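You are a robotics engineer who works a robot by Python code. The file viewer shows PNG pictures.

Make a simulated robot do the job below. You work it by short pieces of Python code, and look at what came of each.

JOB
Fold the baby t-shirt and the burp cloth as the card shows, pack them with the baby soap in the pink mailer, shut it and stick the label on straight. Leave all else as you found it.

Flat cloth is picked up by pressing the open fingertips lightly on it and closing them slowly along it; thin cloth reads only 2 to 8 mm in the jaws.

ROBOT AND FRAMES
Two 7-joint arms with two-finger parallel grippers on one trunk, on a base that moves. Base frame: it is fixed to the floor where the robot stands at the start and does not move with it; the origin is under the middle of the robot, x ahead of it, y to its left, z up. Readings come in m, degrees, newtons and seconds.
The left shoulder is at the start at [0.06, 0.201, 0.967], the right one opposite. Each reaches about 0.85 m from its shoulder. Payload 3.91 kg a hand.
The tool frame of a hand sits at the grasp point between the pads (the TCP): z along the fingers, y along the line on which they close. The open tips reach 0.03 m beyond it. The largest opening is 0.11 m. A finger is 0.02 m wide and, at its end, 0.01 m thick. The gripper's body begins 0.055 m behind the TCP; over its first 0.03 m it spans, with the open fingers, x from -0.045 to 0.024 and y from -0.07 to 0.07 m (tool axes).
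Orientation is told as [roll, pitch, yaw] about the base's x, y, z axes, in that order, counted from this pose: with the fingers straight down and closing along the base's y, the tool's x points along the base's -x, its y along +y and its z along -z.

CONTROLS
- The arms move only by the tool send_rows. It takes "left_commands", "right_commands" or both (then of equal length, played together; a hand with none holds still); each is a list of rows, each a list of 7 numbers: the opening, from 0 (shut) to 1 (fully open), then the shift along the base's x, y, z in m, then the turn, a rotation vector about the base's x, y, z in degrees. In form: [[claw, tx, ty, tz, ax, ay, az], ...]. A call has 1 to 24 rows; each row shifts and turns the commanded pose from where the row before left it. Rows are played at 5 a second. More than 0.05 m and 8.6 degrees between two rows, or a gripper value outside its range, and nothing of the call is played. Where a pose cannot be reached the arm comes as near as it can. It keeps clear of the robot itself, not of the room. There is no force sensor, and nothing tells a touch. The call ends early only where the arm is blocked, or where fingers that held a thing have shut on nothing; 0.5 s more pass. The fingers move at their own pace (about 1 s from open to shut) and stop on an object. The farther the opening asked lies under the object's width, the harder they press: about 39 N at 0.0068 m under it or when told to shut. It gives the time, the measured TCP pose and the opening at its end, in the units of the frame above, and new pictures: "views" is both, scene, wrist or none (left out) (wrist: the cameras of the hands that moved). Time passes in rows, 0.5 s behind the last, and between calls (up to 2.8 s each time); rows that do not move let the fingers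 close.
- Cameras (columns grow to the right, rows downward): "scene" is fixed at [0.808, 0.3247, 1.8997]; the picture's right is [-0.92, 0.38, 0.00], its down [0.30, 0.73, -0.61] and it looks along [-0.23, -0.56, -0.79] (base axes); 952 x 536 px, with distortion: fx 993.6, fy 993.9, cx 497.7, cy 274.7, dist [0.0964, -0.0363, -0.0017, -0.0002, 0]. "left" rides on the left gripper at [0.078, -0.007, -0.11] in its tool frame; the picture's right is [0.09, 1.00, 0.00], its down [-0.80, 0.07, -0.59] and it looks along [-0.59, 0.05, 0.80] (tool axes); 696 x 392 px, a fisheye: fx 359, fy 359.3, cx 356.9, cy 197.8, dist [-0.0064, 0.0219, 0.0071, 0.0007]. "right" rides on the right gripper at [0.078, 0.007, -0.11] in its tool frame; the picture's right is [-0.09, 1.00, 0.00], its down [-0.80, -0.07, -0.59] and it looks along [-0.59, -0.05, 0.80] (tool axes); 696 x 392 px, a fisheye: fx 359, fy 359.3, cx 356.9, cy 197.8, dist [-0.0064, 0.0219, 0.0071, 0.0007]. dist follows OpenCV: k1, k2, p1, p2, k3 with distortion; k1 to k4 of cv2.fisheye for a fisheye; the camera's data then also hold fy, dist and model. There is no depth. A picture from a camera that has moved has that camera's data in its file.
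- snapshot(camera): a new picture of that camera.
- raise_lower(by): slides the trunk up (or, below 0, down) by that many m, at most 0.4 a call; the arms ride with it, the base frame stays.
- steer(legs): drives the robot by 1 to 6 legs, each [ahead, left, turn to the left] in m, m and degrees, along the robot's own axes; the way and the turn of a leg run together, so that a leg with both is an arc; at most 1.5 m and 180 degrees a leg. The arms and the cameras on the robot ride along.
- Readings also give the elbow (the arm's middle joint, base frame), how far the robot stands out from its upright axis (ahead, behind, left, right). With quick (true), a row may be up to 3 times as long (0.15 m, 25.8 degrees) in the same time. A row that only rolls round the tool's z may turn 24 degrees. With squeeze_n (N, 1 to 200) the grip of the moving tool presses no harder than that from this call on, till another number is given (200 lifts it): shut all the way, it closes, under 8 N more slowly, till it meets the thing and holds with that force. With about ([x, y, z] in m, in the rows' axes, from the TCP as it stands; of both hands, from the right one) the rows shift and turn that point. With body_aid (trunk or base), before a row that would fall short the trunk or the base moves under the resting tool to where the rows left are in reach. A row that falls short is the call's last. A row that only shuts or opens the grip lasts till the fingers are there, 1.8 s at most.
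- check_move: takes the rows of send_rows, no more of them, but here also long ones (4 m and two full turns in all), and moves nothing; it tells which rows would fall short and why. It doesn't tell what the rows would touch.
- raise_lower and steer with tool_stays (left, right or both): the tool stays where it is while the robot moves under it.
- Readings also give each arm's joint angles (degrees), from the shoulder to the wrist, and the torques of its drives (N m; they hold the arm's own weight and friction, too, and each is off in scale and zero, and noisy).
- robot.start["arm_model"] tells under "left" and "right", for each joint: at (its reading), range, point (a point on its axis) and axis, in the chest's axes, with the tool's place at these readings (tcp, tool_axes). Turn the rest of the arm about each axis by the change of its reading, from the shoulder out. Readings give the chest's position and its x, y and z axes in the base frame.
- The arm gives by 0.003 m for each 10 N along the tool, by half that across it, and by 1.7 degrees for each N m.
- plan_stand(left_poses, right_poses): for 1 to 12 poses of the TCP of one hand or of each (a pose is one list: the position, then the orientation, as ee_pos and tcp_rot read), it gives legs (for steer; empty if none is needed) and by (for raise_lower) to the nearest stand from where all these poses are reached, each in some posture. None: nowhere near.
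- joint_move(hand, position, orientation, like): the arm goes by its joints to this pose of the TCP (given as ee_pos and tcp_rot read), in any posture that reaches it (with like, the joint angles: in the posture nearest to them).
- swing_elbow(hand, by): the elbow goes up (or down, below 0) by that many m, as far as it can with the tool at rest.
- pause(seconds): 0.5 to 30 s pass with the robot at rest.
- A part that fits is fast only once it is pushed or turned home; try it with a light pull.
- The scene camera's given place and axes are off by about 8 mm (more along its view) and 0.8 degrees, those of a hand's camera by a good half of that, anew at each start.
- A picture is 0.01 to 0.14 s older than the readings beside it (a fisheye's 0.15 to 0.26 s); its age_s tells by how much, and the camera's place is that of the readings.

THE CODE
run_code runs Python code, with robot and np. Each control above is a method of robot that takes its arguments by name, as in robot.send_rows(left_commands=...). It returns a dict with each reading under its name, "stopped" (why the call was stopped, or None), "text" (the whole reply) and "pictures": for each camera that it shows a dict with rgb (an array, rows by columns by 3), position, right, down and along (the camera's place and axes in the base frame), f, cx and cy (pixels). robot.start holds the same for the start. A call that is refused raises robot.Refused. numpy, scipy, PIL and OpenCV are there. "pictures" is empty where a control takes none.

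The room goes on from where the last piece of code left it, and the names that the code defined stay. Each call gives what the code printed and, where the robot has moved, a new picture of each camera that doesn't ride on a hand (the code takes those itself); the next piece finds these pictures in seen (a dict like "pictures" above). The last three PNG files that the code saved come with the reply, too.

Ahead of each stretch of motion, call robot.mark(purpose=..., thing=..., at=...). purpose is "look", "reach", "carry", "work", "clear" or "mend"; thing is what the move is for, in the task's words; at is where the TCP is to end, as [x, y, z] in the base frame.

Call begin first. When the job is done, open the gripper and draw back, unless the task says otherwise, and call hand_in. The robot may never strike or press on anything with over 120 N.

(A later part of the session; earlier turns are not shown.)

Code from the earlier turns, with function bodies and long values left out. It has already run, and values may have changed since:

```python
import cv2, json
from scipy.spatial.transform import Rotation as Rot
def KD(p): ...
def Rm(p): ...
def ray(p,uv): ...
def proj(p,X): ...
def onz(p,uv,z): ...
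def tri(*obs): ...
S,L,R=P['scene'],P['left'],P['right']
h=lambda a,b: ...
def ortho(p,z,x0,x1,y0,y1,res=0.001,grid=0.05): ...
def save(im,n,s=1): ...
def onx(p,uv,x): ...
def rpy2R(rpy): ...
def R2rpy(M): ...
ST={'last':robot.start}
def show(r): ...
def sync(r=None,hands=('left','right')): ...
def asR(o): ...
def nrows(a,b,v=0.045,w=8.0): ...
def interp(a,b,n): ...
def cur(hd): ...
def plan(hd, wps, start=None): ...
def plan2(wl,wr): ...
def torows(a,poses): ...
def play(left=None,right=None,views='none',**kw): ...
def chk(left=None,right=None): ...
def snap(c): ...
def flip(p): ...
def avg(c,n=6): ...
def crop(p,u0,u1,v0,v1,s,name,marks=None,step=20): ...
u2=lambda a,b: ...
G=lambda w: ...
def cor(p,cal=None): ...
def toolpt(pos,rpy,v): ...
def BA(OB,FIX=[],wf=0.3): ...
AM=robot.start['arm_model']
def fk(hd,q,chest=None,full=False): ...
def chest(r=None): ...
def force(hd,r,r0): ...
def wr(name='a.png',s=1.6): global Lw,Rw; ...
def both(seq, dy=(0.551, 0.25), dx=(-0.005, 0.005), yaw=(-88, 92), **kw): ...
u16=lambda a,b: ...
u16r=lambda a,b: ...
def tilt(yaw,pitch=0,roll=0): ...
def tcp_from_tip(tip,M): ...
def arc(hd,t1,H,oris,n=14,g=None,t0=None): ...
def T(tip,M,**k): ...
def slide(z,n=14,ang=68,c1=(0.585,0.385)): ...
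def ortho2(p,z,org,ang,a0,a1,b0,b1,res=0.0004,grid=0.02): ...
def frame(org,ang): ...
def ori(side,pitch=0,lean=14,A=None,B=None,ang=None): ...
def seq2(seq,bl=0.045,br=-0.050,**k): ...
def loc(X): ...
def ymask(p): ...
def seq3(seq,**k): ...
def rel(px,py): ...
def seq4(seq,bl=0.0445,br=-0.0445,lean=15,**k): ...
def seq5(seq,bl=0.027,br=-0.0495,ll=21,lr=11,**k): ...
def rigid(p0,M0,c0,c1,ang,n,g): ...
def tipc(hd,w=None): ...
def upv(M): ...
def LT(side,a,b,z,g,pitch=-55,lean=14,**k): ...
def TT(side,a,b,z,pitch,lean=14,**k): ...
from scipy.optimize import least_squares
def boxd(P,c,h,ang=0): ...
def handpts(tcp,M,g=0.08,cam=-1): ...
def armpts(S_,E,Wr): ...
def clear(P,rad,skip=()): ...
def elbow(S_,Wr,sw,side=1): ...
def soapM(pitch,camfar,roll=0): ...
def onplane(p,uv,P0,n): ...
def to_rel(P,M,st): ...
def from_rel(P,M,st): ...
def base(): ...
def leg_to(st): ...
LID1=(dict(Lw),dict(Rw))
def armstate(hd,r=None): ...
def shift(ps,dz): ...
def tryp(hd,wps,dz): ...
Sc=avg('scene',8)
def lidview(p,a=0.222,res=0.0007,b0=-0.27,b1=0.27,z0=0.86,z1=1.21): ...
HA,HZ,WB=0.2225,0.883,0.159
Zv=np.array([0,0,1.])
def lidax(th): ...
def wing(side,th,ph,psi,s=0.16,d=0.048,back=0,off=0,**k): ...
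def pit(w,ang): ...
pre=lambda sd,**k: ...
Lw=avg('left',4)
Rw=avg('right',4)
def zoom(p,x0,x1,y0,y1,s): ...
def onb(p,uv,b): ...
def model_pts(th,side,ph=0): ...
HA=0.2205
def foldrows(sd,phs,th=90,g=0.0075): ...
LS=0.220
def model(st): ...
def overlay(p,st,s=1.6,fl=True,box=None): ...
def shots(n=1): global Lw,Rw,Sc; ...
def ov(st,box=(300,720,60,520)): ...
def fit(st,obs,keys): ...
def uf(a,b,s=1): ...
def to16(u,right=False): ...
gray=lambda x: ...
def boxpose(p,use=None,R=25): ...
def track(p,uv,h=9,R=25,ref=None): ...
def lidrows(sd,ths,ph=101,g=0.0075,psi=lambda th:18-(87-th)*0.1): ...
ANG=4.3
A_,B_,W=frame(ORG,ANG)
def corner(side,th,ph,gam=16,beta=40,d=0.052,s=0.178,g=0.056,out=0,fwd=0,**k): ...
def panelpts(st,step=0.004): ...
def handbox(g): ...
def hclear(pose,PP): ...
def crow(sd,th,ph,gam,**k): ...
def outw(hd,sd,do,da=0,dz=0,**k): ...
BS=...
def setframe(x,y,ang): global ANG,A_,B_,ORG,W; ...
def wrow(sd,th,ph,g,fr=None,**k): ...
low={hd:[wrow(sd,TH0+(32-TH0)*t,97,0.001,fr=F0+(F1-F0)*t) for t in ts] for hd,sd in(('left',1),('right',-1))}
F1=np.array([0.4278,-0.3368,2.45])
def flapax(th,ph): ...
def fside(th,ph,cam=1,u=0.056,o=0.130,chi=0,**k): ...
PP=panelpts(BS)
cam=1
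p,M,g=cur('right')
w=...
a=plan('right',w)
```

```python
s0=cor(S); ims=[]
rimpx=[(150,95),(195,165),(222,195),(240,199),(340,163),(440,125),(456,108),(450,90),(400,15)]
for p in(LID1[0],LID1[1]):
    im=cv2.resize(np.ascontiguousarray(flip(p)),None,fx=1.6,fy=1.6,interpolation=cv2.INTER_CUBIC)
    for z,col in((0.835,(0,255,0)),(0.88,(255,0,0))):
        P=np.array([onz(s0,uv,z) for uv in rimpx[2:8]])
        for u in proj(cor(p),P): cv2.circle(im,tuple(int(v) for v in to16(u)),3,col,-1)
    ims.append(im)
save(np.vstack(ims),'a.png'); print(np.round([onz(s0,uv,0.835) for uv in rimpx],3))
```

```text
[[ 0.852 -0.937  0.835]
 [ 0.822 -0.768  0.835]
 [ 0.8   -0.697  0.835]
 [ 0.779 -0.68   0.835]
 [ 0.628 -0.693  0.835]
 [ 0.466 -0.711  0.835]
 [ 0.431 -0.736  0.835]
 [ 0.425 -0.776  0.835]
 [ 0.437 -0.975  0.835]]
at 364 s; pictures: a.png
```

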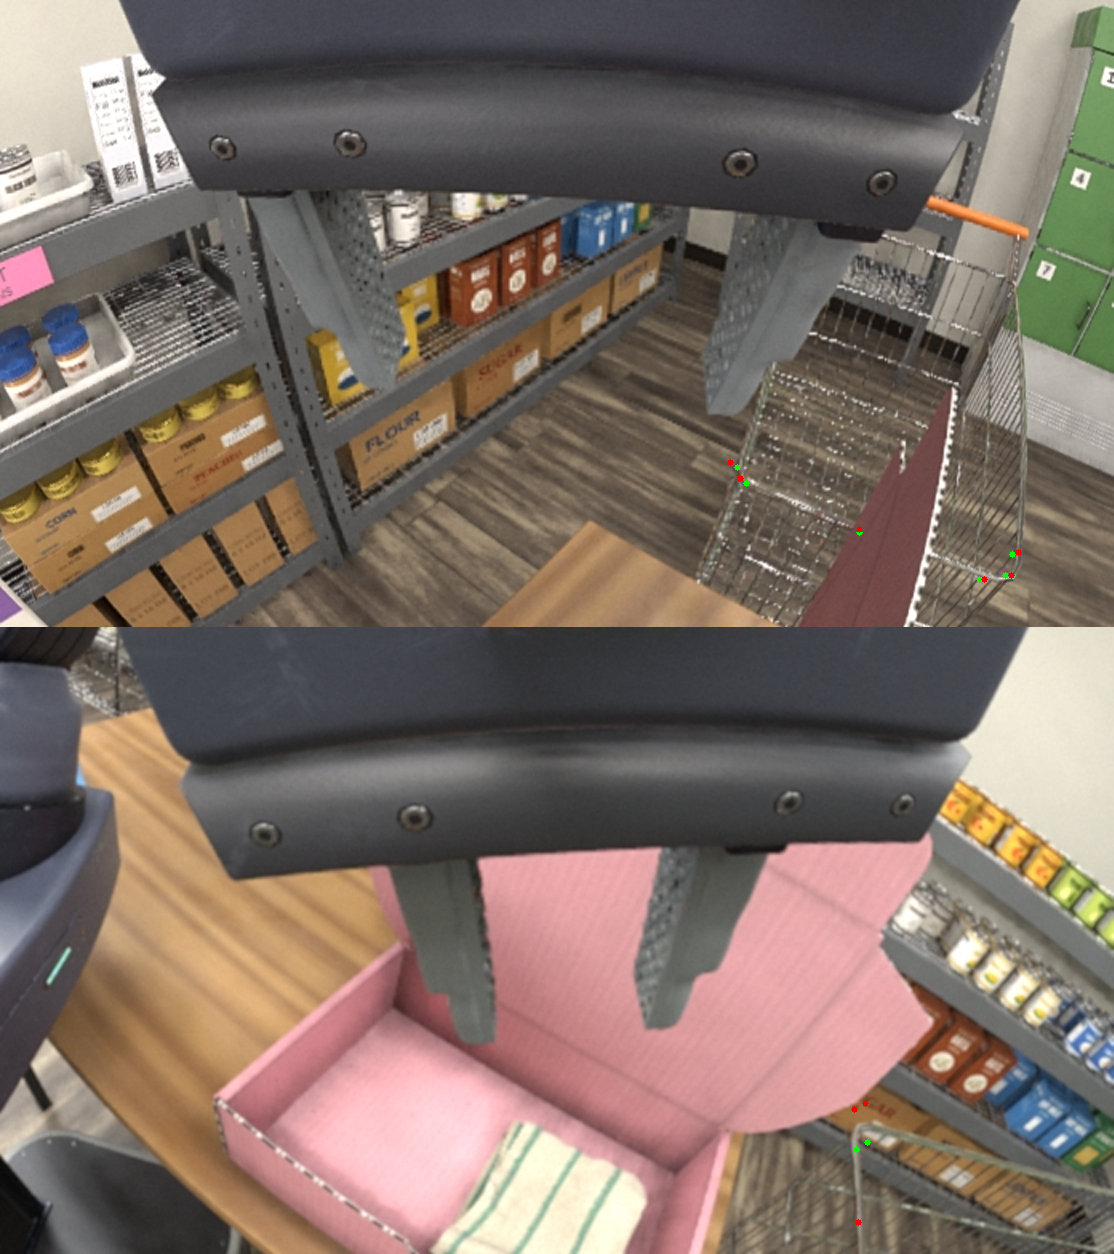

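```python
a=plan('right',[fside(32,0,1,g=G(0.018),v=0.016),dict(g=G(0.001),n=4)])
p,M,g=cur('left')
w=[dict(g=G(0.03),n=3),pit(dict(p=p-M[:,2]*0.05,o=M,v=0.018),5),dict(pit(dict(p=p-M[:,2]*0.05+B_*0.06,o=M),14),v=0.025),TT(1,0.0,0.235,1.02,-38,12,g=G(0.055))]
b=plan('left',w); PP=panelpts(BS); print([hclear(x,PP)[0] for x in b[3:]])
if chk(None,a) and chk(b):
    r=play(None,a)
    if 0.0012<r['right_opening']<0.005:
        robot.mark(purpose='clear',thing='mailer wings',at=list(b[-1][0]))
        r=play(b); shots(); ov(BS,(330,750,60,520))
```

```text
[(0.0065, 'wl', 'f+'), (0.0075, 'wl', 'f+'), (0.0165, 'wl', 'f+'), (0.012, 'wl', 'f-'), (0.0138, 'wl', 'f-'), (0.0184, 'fl', 'body'), (0.0225, 'fl', 'body'), (0.0279, 'fl', 'body'), (0.0339, 'fl', 'body'), (0.0381, 'wl', 'f-'), (0.0422, 'wl', 'f-'), (0.0469, 'wl', 'f-'), (0.0523, 'wl', 'f-'), (0.0581, 'wl', 'f-'), (0.0611, 'fl', 'f-'), (0.0638, 'fl', 'f-'), (0.0672, 'fl', 'f-'), (0.0712, 'fl', 'f-'), (0.0758, 'fl', 'f+')]
every row is in reach
every row is in reach
left pos [0.4474, -0.1859, 0.937] rot [-13.3, -64.3, 18.1] open 0.0022 | err mm [ 0.  -1.3  1.7] | q [-86.6, 31.8, -69.2, 148.1, 23.9, -36.5, 5.7] tq [-0.92, -3.4, -0.26, -3.15, -0.09, -0.41, 0.06] elb [0.112, -0.203, 1.298]
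right pos [0.4229, -0.4978, 1.0305] rot [90.0, 32.2, 2.6] open 0.0016 | err mm [ 1.8 -0.6  1.2] | q [-101.0, -59.9, -89.2, 110.7, 10.9, 61.1, 32.9] tq [-2.39, 9.07, 6.47, -1.37, 0.92, 0.1, 0.09] elb [0.165, -0.864, 1.0279]
t 366.9 stopped None
left pos [0.3992, -0.0964, 1.0435] rot [38.7, -9.8, -95.0] open 0.0559 | err mm [-0.2  0.2  0.4] | q [-111.2, 38.5, -139.9, 125.0, 45.4, 54.5, -143.5] tq [0.1, -0.41, -0.24, -6.62, 0.47, -0.26, -0.09] elb [0.026, -0.229, 1.283]
right pos [0.422, -0.4977, 1.0305] rot [90.2, 32.0, 2.7] open 0.0016 | err mm [ 0.9 -0.5  1.2] | q [-100.9, -60.0, -89.0, 110.8, 10.9, 61.1, 32.8] tq [-1.92, 9.17, 5.33, -1.62, 0.5, -0.03, 0.2] elb [0.165, -0.864, 1.027]
t 373.6 stopped None
at 374 s; pictures: scene, a.png, b.png
```

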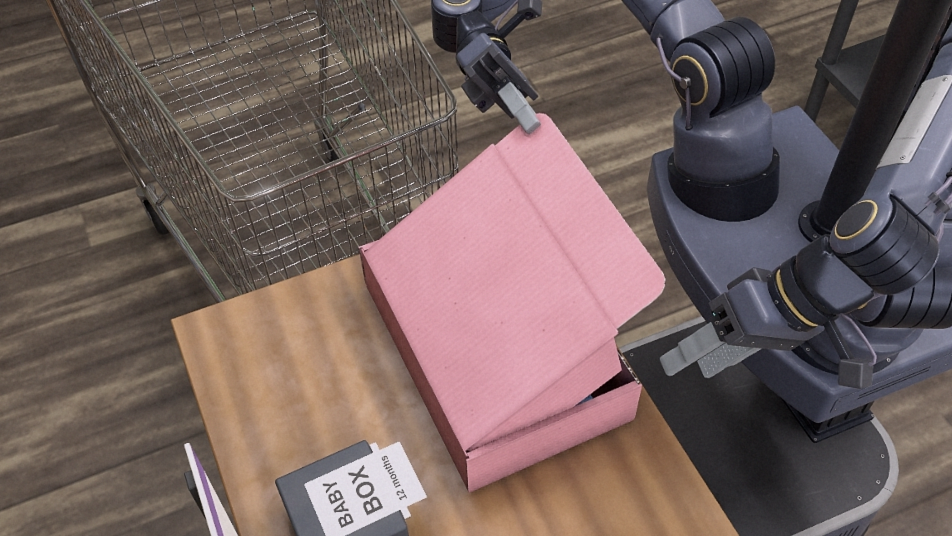

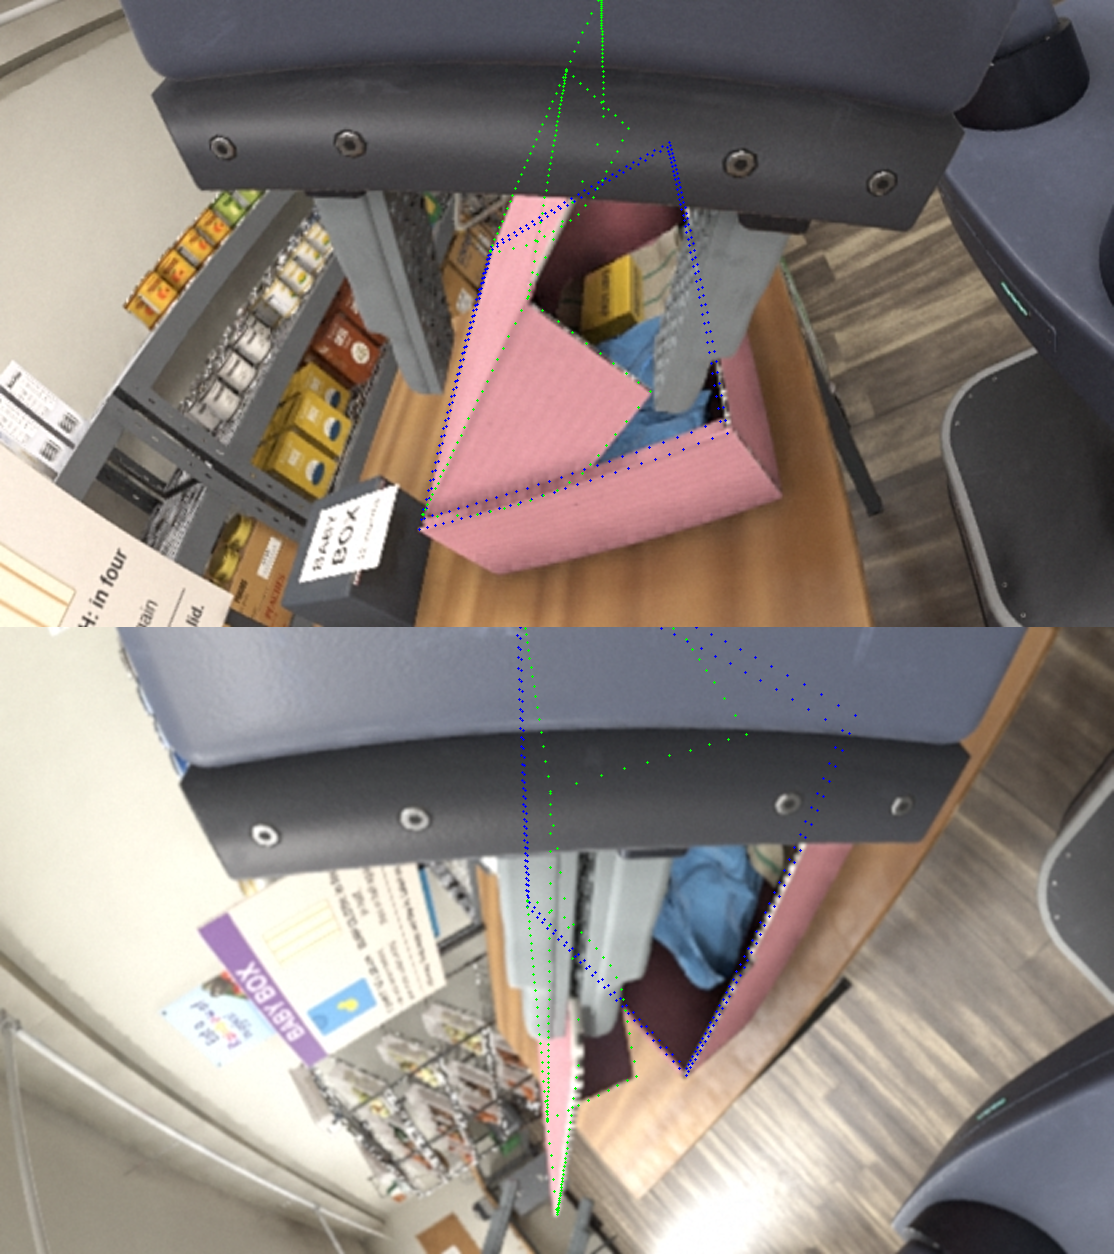

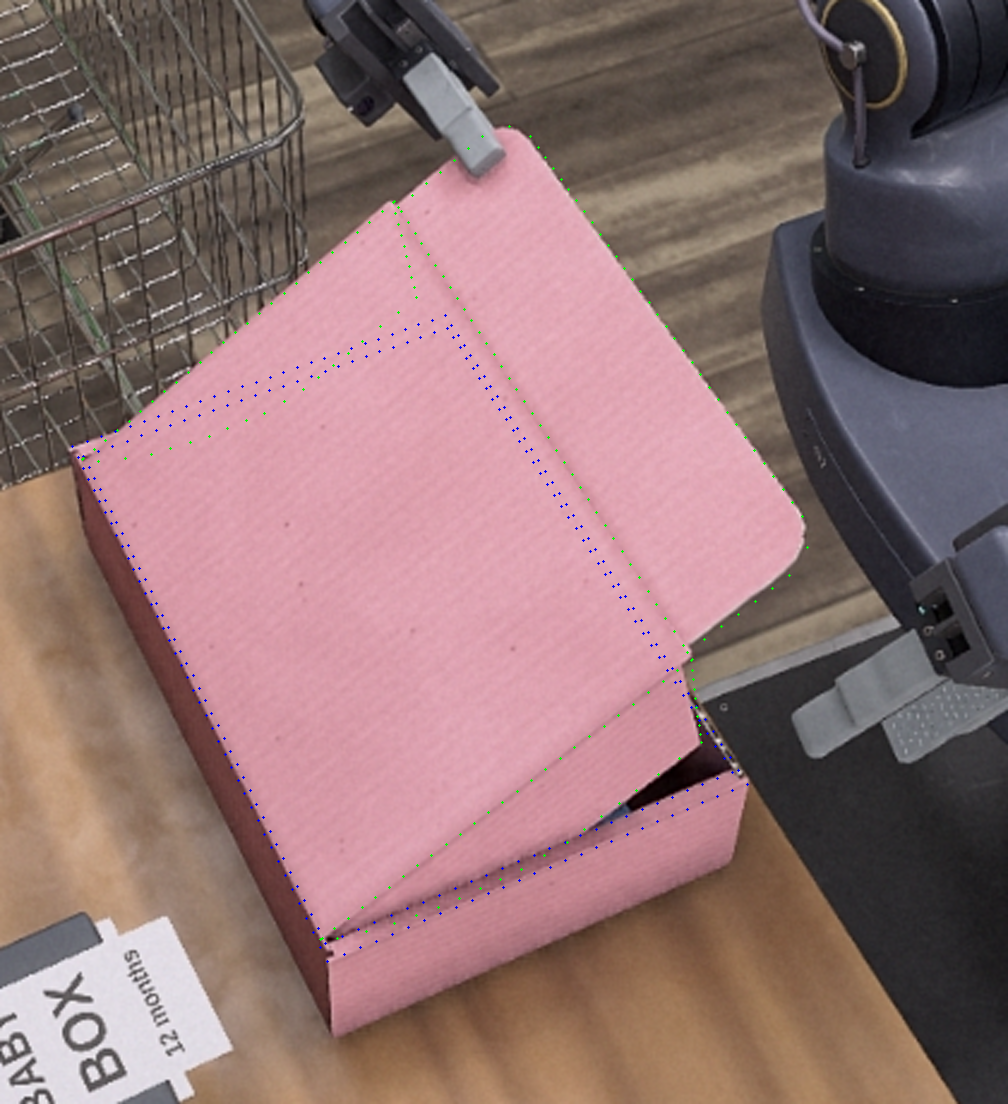

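```python
rows=[(x['p'],x['o'],G(0.001)) for x in(fside(32,ph,1) for ph in np.r_[3,np.linspace(9,93,13)])]
robot.mark(purpose='work',thing='mailer flap',at=list(rows[-1][0]))
if chk(None,rows):
    r=play(None,rows[:8]); shots(); BS.update(fl=51); ov(BS,(330,750,60,520)); boxpose(Sc,use=('NLb','BLb','BRb'),R=20)
```

```text
every row is in reach
left pos [0.3994, -0.0963, 1.0432] rot [38.7, -9.8, -95.0] open 0.0559 | err mm [-0.   0.3  0.1] | q [-111.2, 38.5, -139.9, 125.0, 45.4, 54.5, -143.5] tq [-0.35, 0.01, -0.7, -7.02, 0.42, -0.1, -0.01] elb [0.026, -0.229, 1.282]
right pos [0.4163, -0.4979, 0.9821] rot [90.1, -18.4, 2.6] open 0.0019 | err mm [ 0.7 -0.4  0.7] | q [-99.7, -70.0, -90.2, 112.9, -0.2, 60.0, -15.3] tq [-2.28, 9.4, 6.1, -0.45, 0.65, -0.04, -0.19] elb [0.163, -0.87, 0.968]
t 375.7 stopped None
NRt [ 5.6 -8.7] 0.8 | NLt [-0.9  1.1] 0.94 | NLb [-0.9  0.3] 0.99 | BLb [-0.3  2. ] 0.98 | BRb [-3.8  1.7] 0.97 | 
 [ 0.4295 -0.3355  2.6668] [-0.4 -0.3 -0.1 -0.1  0.6  0.7]
at 376 s; pictures: scene, a.png, b.png
```

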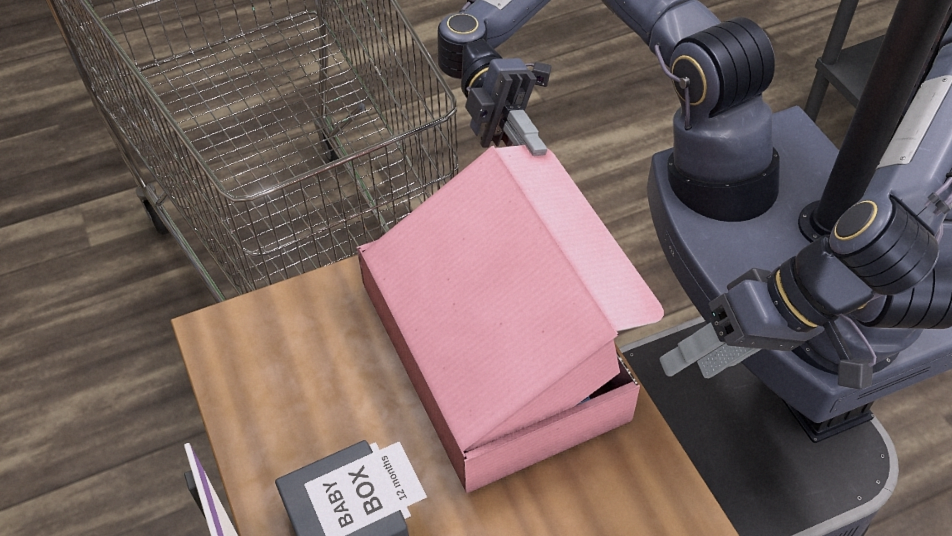

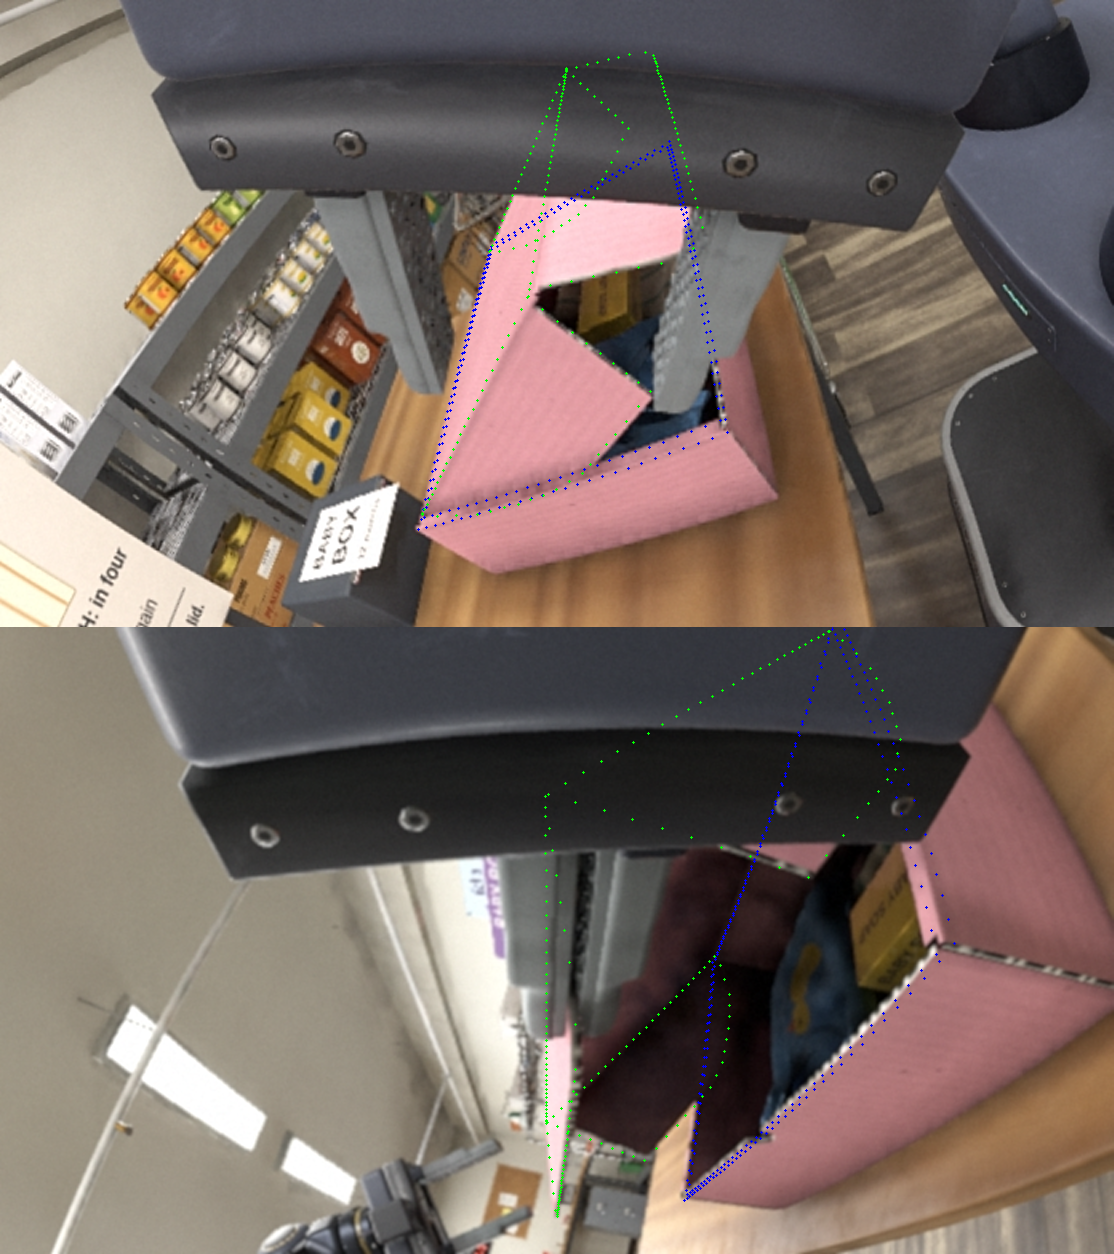

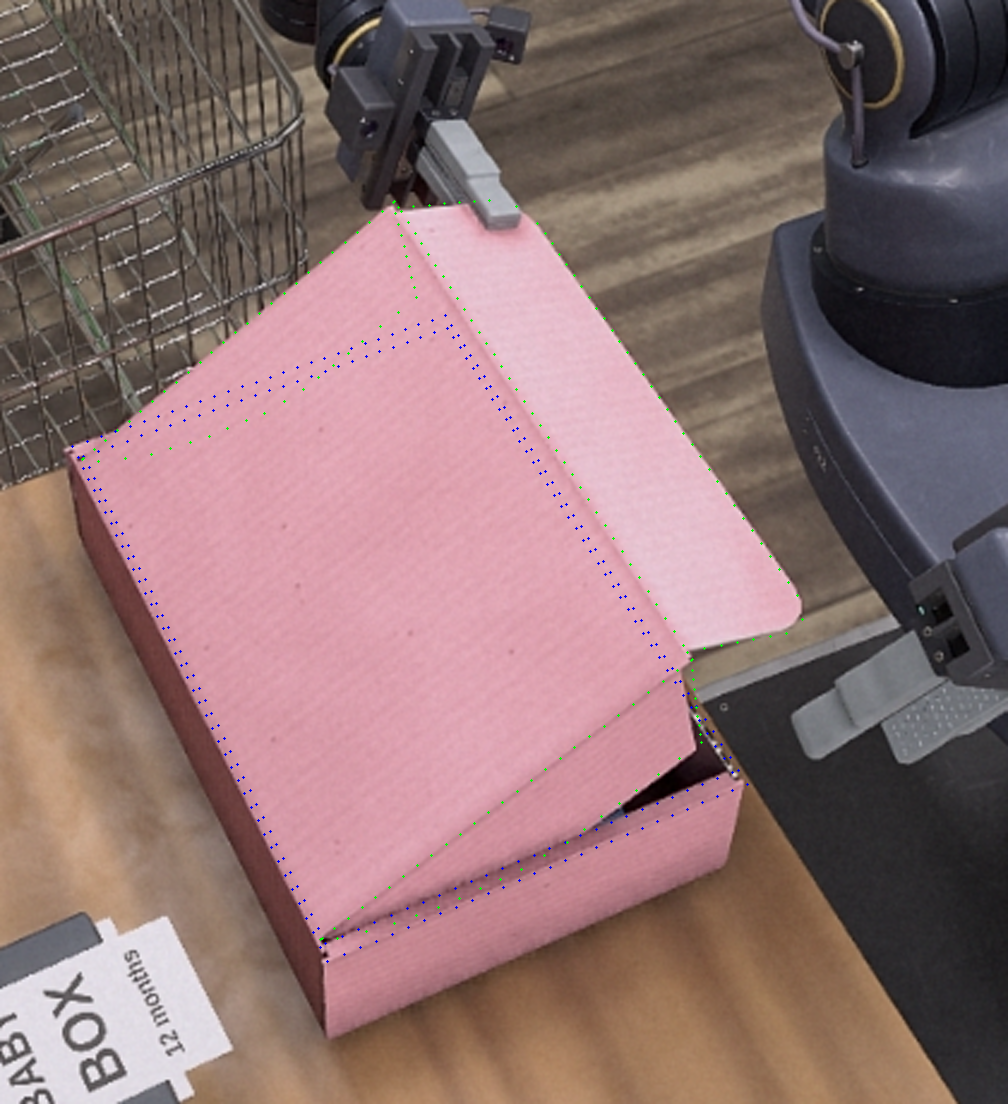

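```python
back=[(x['p'],x['o'],G(0.001)) for x in(fside(32,ph,1) for ph in(93,86,78,70,62,54,48))]
op=[(back[-1][0],back[-1][1],G(0.07))]
if chk(None,rows[8:]+back):
    r=play(None,rows[8:]+back+op); shots(2); BS.update(fl=47); ov(BS,(330,750,60,520)); boxpose(Sc,use=('NLb','BLb','BRb'),R=20)
```

```text
every row is in reach
left pos [0.3994, -0.0963, 1.0434] rot [38.7, -9.8, -95.0] open 0.0559 | err mm [-0.   0.3  0.3] | q [-111.2, 38.6, -139.9, 124.9, 45.4, 54.5, -143.5] tq [-0.41, -0.02, -0.56, -6.62, 0.45, -0.19, -0.06] elb [0.026, -0.229, 1.282]
right pos [0.4155, -0.4979, 0.9854] rot [90.3, -16.0, 2.3] open 0.0694 | err mm [ 0.7 -0.4  1.3] | q [-100.5, -57.4, -99.6, 113.2, 15.6, 61.5, -28.0] tq [-2.35, 8.88, 5.6, -1.46, 0.79, 0.47, 0.18] elb [0.161, -0.862, 1.041]
t 379.1 stopped None
NRt [16.8 15.2] 0.83 | NLt [-3.   1.3] 0.96 | NLb [-3.1  0.9] 0.99 | BLb [-3.5  0.9] 0.98 | BRb [-1.9  4.1] 0.97 | 
 [ 0.4305 -0.3345  2.1842] [ 0.4  0.5  0.8  1.2 -1.3 -2.3]
at 379 s; pictures: scene, a.png, b.png
```

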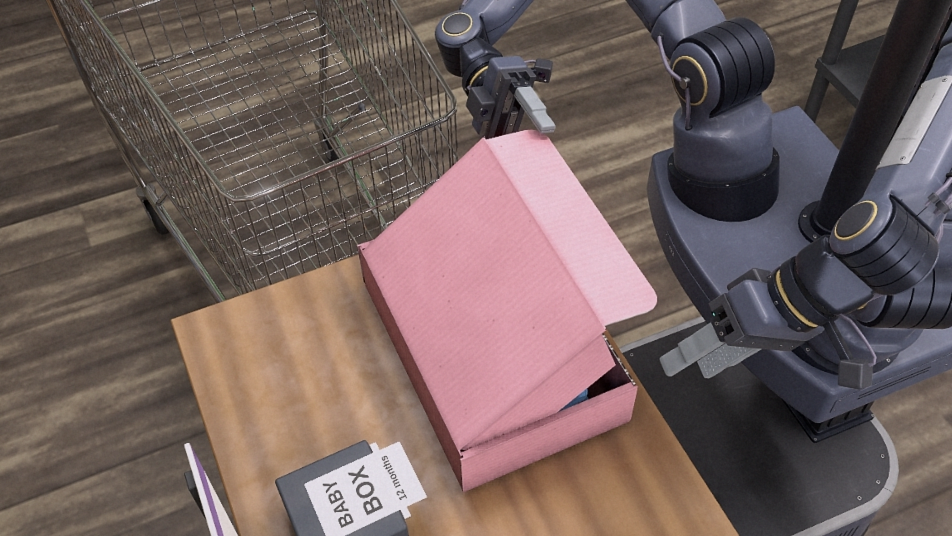

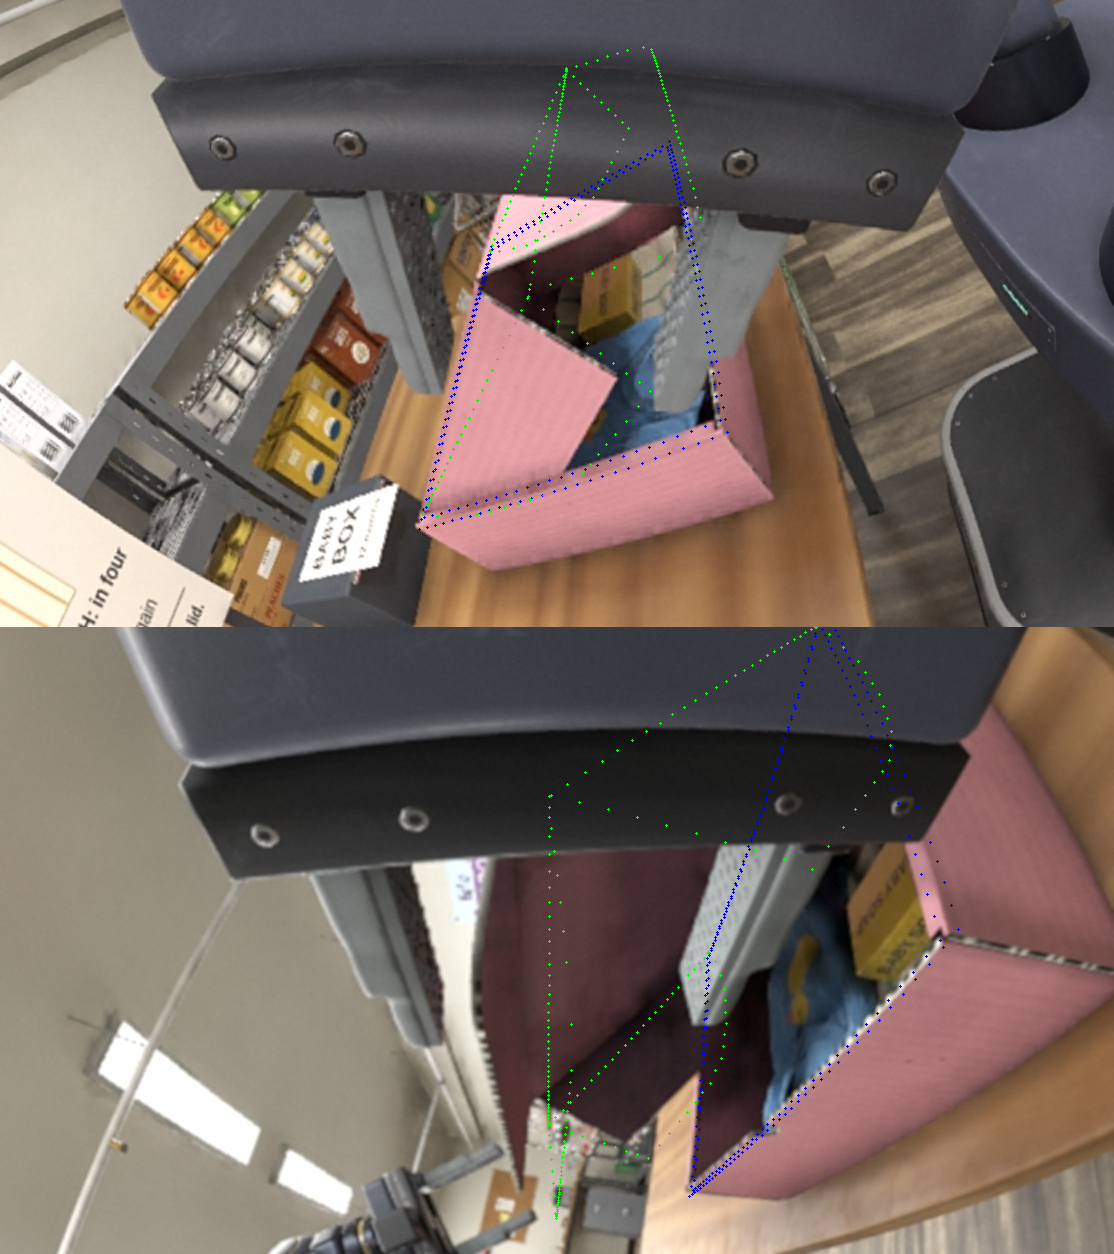

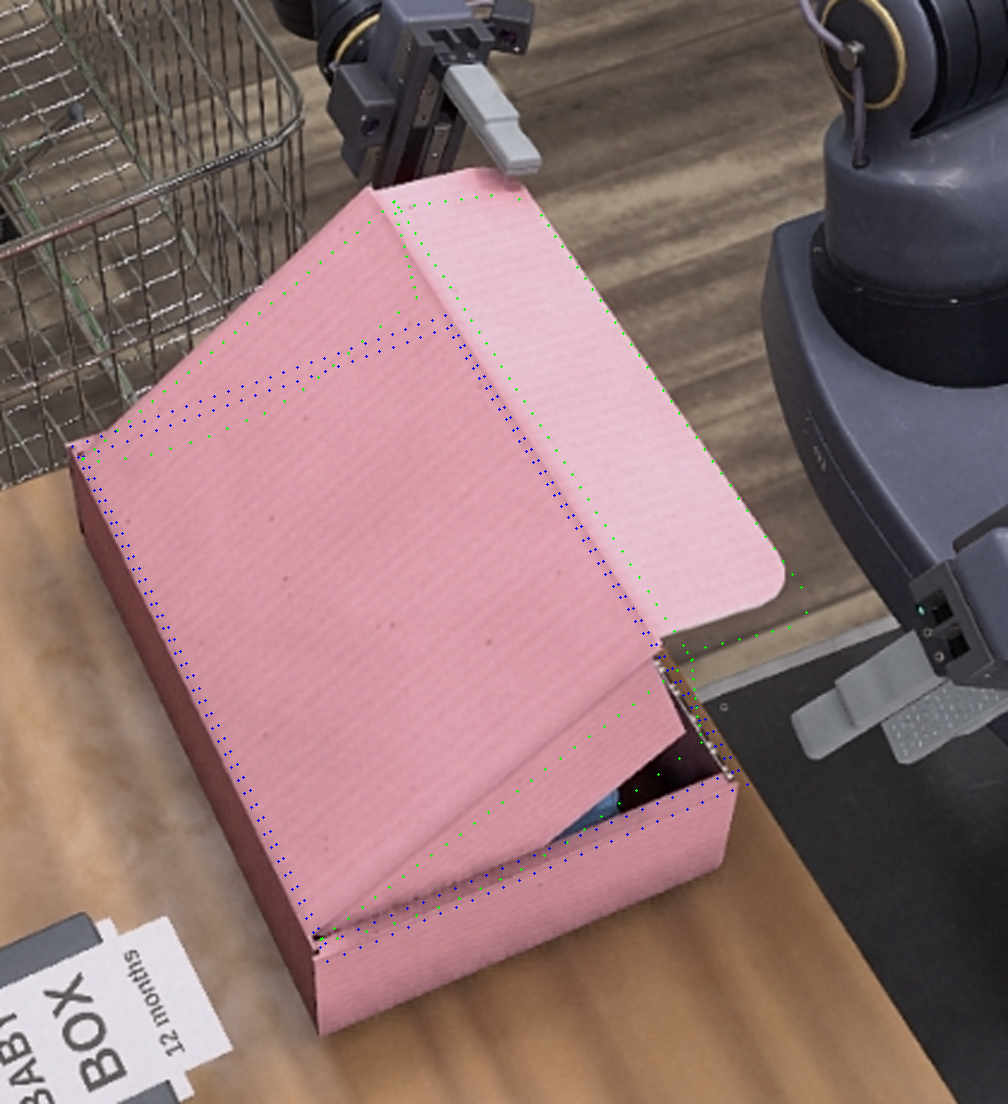

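```python
bp=boxpose(Sc,use=('NLt','NLb','BLb'),R=20); BS.update(x=bp[0],y=bp[1]-0.001,ang=bp[2],th=38,fl=48)
BS=fit(BS,[(Lw,'wl',7,u16(617,376)),(Lw,'lid',1,u16(478,285)),(Sc,'lid',2,(485,138)),(Sc,'lid',1,(605.5,328)),(Sc,'fl',None,(610,222)),(Rw,'fl',None,u16r(520,1185)),(Rw,'fl',None,u16r(477,990)),(Lw,'fl',None,u16(570,238))],['th','fl','wl'])
BS['wr']=BS['wl']; ov(BS,(330,750,60,520))
```

```text
NRt [16.8 15.2] 0.83 | NLt [-3.   1.3] 0.96 | NLb [-3.1  0.9] 0.99 | BLb [-3.5  0.9] 0.98 | BRb [-1.9  4.1] 0.97 | 
 [ 0.4298 -0.3351  1.8766] [-0.1 -0.2  0.1  0.2  0.1 -0. ]
{'x': np.float64(0.42975979521212865), 'y': np.float64(-0.3360640312479397), 'ang': np.float64(1.8765824886628608), 'th': 37.1988, 'wl': 90.2069, 'wr': 90, 'fl': 43.9944} [-0.5 -0.   1.2 -0.5  0.3 -1.   2.   2.8  2.1  0.9  0.4 -1.4]
at 379 s; pictures: a.png, b.png
```

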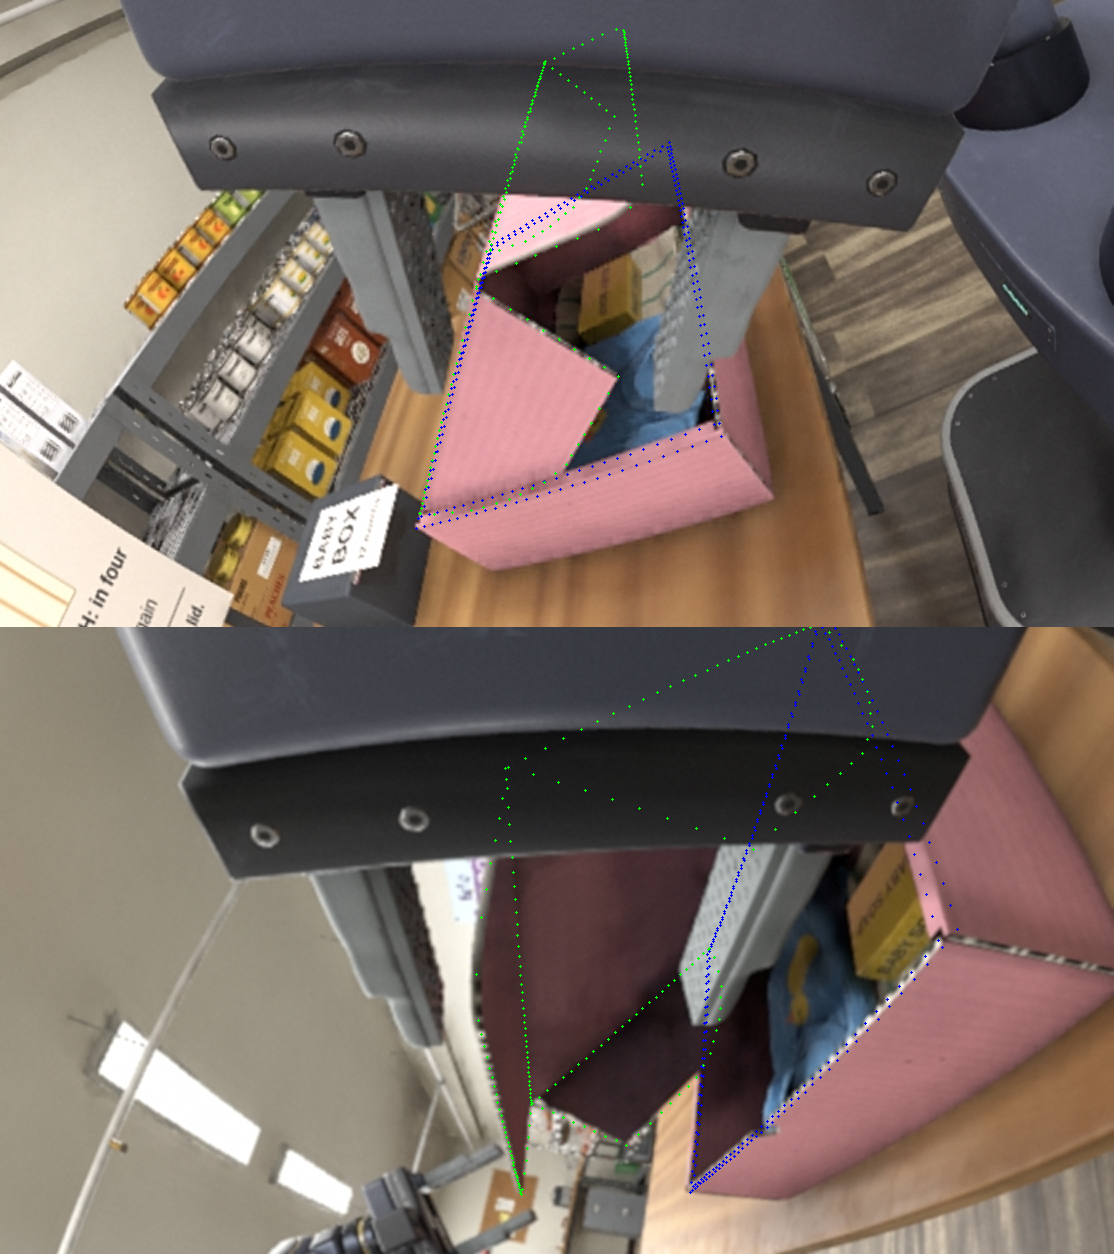

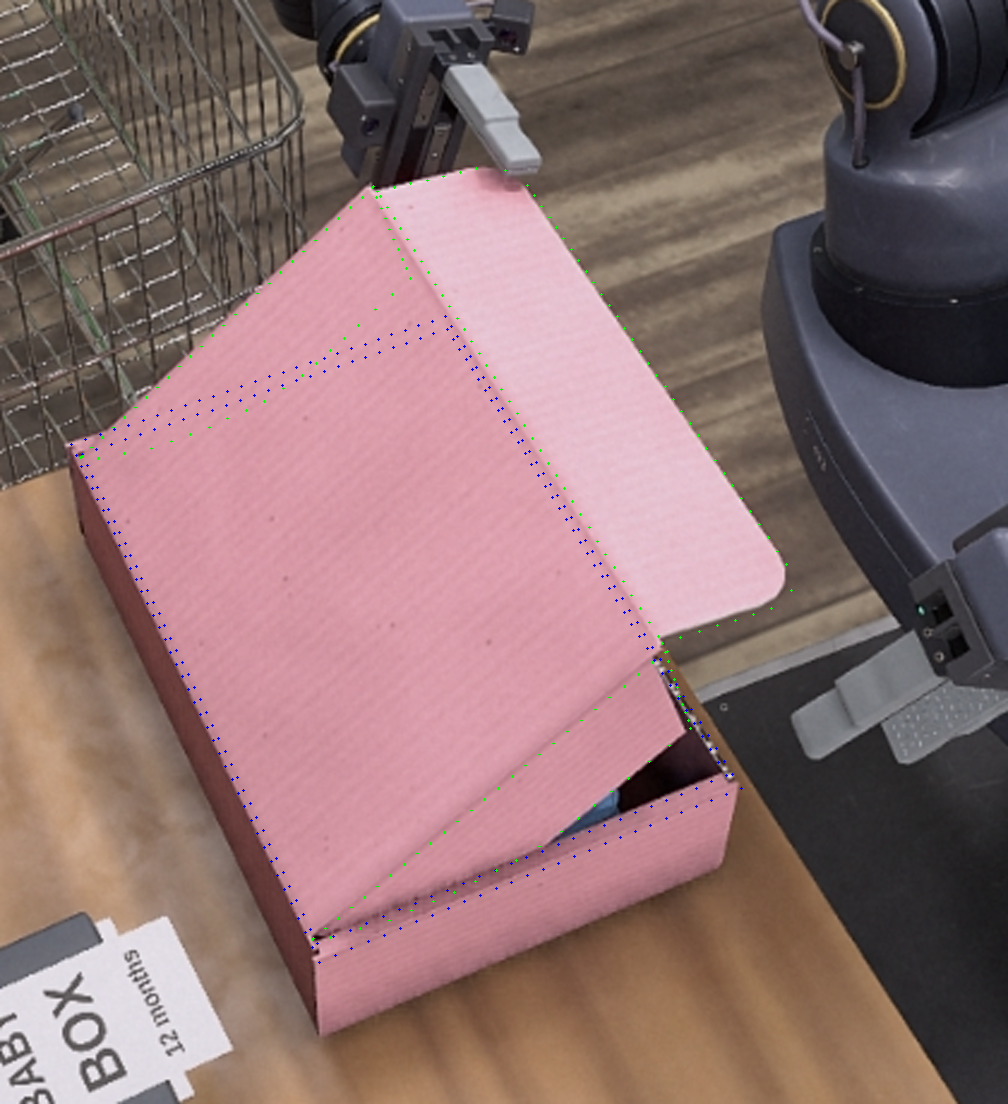

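```python
F0=np.array([BS['x'],BS['y'],BS['ang']],float); setframe(*F0); PP=panelpts(BS); TH=BS['th']
BP=-0.07; GG=0.0575
def fpush(th,ph,pitch=None,u=0.052,b=BP,da=0,lift=0,**k):
    C,f,m=flapax(th,ph); pitch=-(65.4-th) if pitch is None else pitch
    M=ori(1,pitch,0); c=upv(M); F=C+f*u-m*(0.0015+lift)+B_*b+A_*da
    return T(F+c*GG/2,M,g=G(GG),**k)
Mpost=Rot.from_rotvec(B_*np.radians(-3)).as_matrix()@tilt(ANG)
p,M,g=cur('right')
wR=[dict(p=p-B_*0.055,v=0.025),T(W(0.14,-0.235,1.0),Rot.from_rotvec(A_*np.radians(45)).as_matrix()@tilt(ANG),g=G(0.06)),T(W(0.255,-0.12,0.95),Mpost),T(W(0.242,BP,0.90),Mpost,v=0.03),T(W(0.2345,BP,0.862),Mpost,v=0.015)]
aR=plan('right',wR); print(len(aR),[hclear(x,PP)[0] for x in aR[::2]+aR[-1:]]); chk(None,aR)
wL=[TT(1,0.0,0.17,1.08,-30,4,g=G(GG)),fpush(TH,44,-28,u=0.056,lift=0.05,b=BP+0.03),fpush(TH,44,-28,u=0.056,lift=0.012,v=0.02)]
aL=plan('left',wL); print(len(aL),[hclear(x,PP)[0] for x in aL[::2]+aL[-1:]])
rest=[(x['p'],x['o'],x['g']) for x in [fpush(TH,ph) for ph in(60,80,105)]+[fpush(th,105) for th in(30,23,16.5)]]
print(robot.check_move(left_commands=torows(cur('left'),aL+rest))['text'][:400])
```

```text
21 [(0.0112, 'fl', 'f+'), (0.0351, 'fl', 'f+'), (0.0345, 'lid', 'f+'), (0.0466, 'lid', 'f+'), (0.0778, 'lid', 'f+'), (0.0597, 'lid', 'f+'), (0.0577, 'lid', 'f-'), (0.0678, 'lid', 'f+'), (0.036, 'lid', 'f+'), (0.0089, 'rim', 'f+'), (0.0014, 'rim', 'f+b'), (0.0014, 'rim', 'f+b')]
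right hand would fall short: row 9, 10, 11, 12, 13, 14, 15 (row 9: joint 1 at its end (1 is at the shoulder); short by 0.004 m and 1.0 degrees; another posture of the arm reaches the last pose; with body_aid the robot looks for a place from which the rows are in reach)
11 [(0.0536, 'fl', 'f-'), (0.0556, 'fl', 'f-'), (0.0509, 'fl', 'f-'), (0.0489, 'fl', 'f-'), (0.0352, 'fl', 'f-'), (0.0099, 'fl', 'f-'), (0.0099, 'fl', 'f-')]
left hand would fall short: row 15 (row 15: the arm would meet the robot's body; short by 0.016 m and 4.0 degrees; another posture of the arm reaches the last pose; with body_aid the robot looks for a place from which the rows are in reach)
at 379 s; pictures: scene
```

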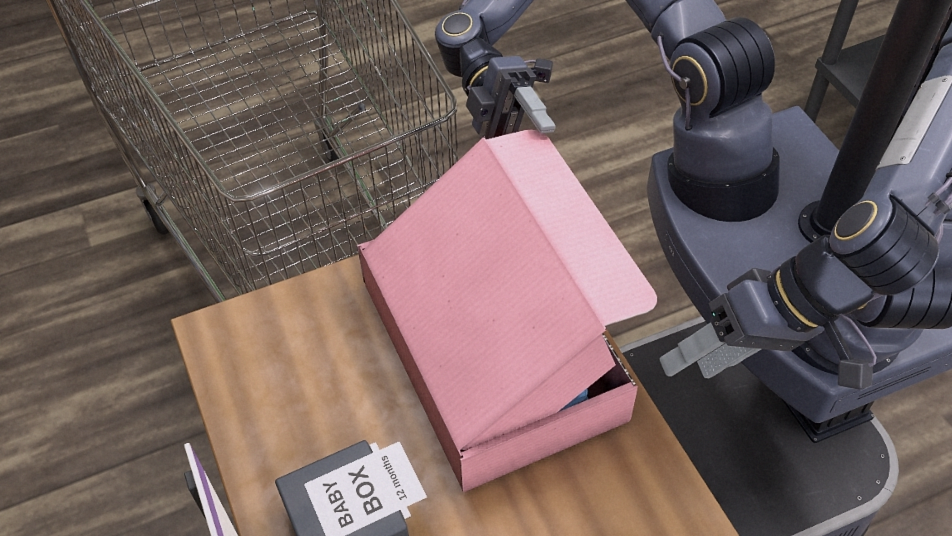

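```python
def ik(hd,p,M,like,wl=0.02):
    ch=chest(); lim=np.array(AM[hd]['range'])
    def res(q):
        t,R=fk(hd,q,ch); return np.r_[(t-p)*100,Rot.from_matrix(R.T@M).as_rotvec()*20,(q-like)*wl*0.02]
    o=least_squares(res,np.clip(like,lim[:,0]+1,lim[:,1]-1),bounds=(lim[:,0],lim[:,1])); return o.x,np.linalg.norm(o.fun[:6])
def sweep(hd,q0,q1,g,n=11):
    ch=chest()
    for t in np.linspace(0,1,n):
        tcp,Rt,pts,axs=fk(hd,q0+(q1-q0)*t,ch,True); P,rad=armpts(pts[1],pts[3],pts[5]); allp=np.vstack(list(PP.values()))
        da=(np.linalg.norm(P[:,None]-allp[None,::7],axis=2).min(1)-rad).min()
        print(round(t,1),np.round(loc(tcp),3),'elb',np.round(pts[3],2),hclear((tcp,Rt,g),PP)[0],'arm',round(da,3))
qR=np.array(ST['last']['right_joint angles']); qL=np.array(ST['last']['left_joint angles'])
p,M,g=cur('right'); w1=dict(p=p-B_*0.07+Zv*0.03,o=M)
q0,e=ik('right',w1['p'],M,qR); print(np.round(q0),e)
tR=T(W(0.235,-0.22,1.03),Rot.from_rotvec(A_*np.radians(15)).as_matrix()@Mpost)
q1,e=ik('right',tR['p'],tR['o'],np.array([10,35,20,60,-20,85,0.])); print(np.round(q1),e); sweep('right',q0,q1,G(0.06))
tL=TT(1,0.0,0.13,1.11,-28,0)
q2,e=ik('left',tL['p'],tL['o'],np.array([-15,15,10,110,-30,50,-45.])); print(np.round(q2),e); sweep('left',qL,q2,G(0.056))
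```

```text
[-94. -54. -96. 104.  16.  76. -24.] 1.0224658086344852e-05
[  2.  49.  19.  27. -20. 102.   4.] 8.44980188384277e-05
0.0 [-0.02  -0.231  1.014] elb [ 0.13 -0.86  1.06] (0.0517, 'fl', 'f-') arm 0.234
0.1 [-0.013 -0.286  1.069] elb [ 0.09 -0.84  1.11] (0.1126, 'fl', 'f-') arm 0.248
0.2 [-0.013 -0.316  1.13 ] elb [ 0.06 -0.8   1.17] (0.1709, 'fl', 'f-') arm 0.248
0.3 [-0.012 -0.319  1.187] elb [ 0.05 -0.76  1.22] (0.2105, 'fl', 'f+') arm 0.248
0.4 [ 0.001 -0.3    1.231] elb [ 0.06 -0.71  1.25] (0.2285, 'lid', 'f+') arm 0.248
0.5 [ 0.028 -0.268  1.254] elb [ 0.1  -0.66  1.28] (0.2279, 'lid', 'f+') arm 0.248
0.6 [ 0.067 -0.234  1.253] elb [ 0.14 -0.63  1.29] (0.2144, 'lid', 'f+') arm 0.244
0.7 [ 0.113 -0.208  1.229] elb [ 0.2  -0.6   1.28] (0.1948, 'lid', 'f+') arm 0.229
0.8 [ 0.16  -0.196  1.185] elb [ 0.26 -0.59  1.26] (0.1772, 'fl', 'f+') arm 0.204
0.9 [ 0.202 -0.203  1.127] elb [ 0.32 -0.6   1.22] (0.1579, 'lid', 'f+') arm 0.172
1.0 [ 0.233 -0.228  1.059] elb [ 0.36 -0.62  1.17] (0.1296, 'lid', 'f+') arm 0.139
[-22.  -4.  19. 100. -33.  76. -47.] 1.719228761246863e-05
0.0 [-0.024  0.242  1.044] elb [ 0.03 -0.23  1.28] (0.0739, 'fl', 'f-') arm 0.222
0.1 [-0.021  0.218  1.003] elb [ 0.06 -0.21  1.29] (0.0442, 'wl', 'f+') arm 0.179
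0.2 [-0.024  0.197  0.972] elb [ 0.09 -0.19  1.3 ] (0.0214, 'wl', 'f+') arm 0.141
0.3 [-0.029  0.178  0.952] elb [ 0.11 -0.17  1.3 ] (0.0048, 'fl', 'body') arm 0.113
0.4 [-0.032  0.162  0.946] elb [ 0.13 -0.14  1.3 ] (-0.0116, 'fl', 'body') arm 0.098
0.5 [-0.032  0.148  0.951] elb [ 0.14 -0.11  1.3 ] (-0.0128, 'fl', 'body') arm 0.098
0.6 [-0.028  0.139  0.968] elb [ 0.14 -0.08  1.3 ] (-0.0083, 'fl', 'f+b') arm 0.113
0.7 [-0.021  0.133  0.996] elb [ 0.13 -0.06  1.29] (-0.0084, 'fl', 'f+b') arm 0.143
0.8 [-0.014  0.13   1.034] elb [ 0.12 -0.03  1.29] (-0.0044, 'fl', 'f+') arm 0.181
0.9 [-0.01   0.13   1.082] elb [ 0.1  -0.02  1.28] (0.0354, 'fl', 'f-') arm 0.226
1.0 [-0.014  0.13   1.136] elb [ 0.08 -0.01  1.28] (0.0849, 'fl', 'f-') arm 0.245
at 379 s; pictures: none, as the robot has not moved
```

```python
a=plan('right',[dict(p=p-B_*0.04,v=0.02),dict(w1,v=0.03,g=G(0.06))])
robot.mark(purpose='reach',thing='pink mailer',at=list(T(W(0.2345,BP,0.862),Mpost)['p']))
if chk(None,a):
    r=play(None,a)
    try:
        r=robot.joint_move(hand='right',position=list(tR['p']),orientation=list(R2rpy(tR['o'])),like=list(q1)); sync(r,('right',)); show(r); print(r['text'][:300])
    except robot.Refused as e: print('refused',e)
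```

```text
every row is in reach
left pos [0.3994, -0.0964, 1.0434] rot [38.7, -9.8, -95.0] open 0.0559 | err mm [-0.   0.2  0.3] | q [-111.2, 38.5, -139.9, 124.9, 45.4, 54.5, -143.5] tq [-0.38, 0.28, -0.58, -6.67, 0.45, -0.19, -0.05] elb [0.026, -0.229, 1.282]
right pos [0.418, -0.568, 1.0149] rot [90.0, -15.8, 2.2] open 0.0594 | err mm [ 1.  -0.5  0.8] | q [-94.2, -54.3, -95.7, 104.3, 16.3, 75.5, -23.9] tq [-2.17, 9.14, 5.58, -1.77, 0.93, 0.24, 0.14] elb [0.129, -0.862, 1.058]
t 380.5 stopped None
left pos [0.3999, -0.0956, 1.0435] rot [38.7, -9.8, -95.0] open 0.0559 | err mm [0.5 1.  0.4] | q [-111.3, 38.6, -140.0, 124.9, 45.4, 54.6, -143.5] tq [-0.37, -0.19, -0.62, -6.52, 0.46, -0.18, -0.05] elb [0.025, -0.229, 1.282]
right pos [0.6708, -0.5558, 1.0592] rot [14.8, -2.8, 1.2] open 0.0594 | err mm [0. 0. 0.] | q [1.7, 48.7, 17.4, 27.9, -19.0, 102.3, 3.9] tq [-5.19, -11.32, 1.6, -7.39, 0.31, 0.09, 0.13] elb [0.36, -0.618, 1.174]
t 385.2 stopped None
time_s: 385.2
left_ee_pos: [0.3999, -0.0956, 1.0435]
left_tcp_rot: [38.7, -9.8, -95.0]
left_opening: 0.0559
left_joint angles: [-111.3, 38.6, -140.0, 124.9, 45.4, 54.6, -143.5]
left_joint torques: [-0.37, -0.19, -0.62, -6.52, 0.46, -0.18, -0.05]
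left_elbow: [0.025, -0.229, 1.282]
right_ee_pos: [0.67
at 385 s; pictures: scene
```

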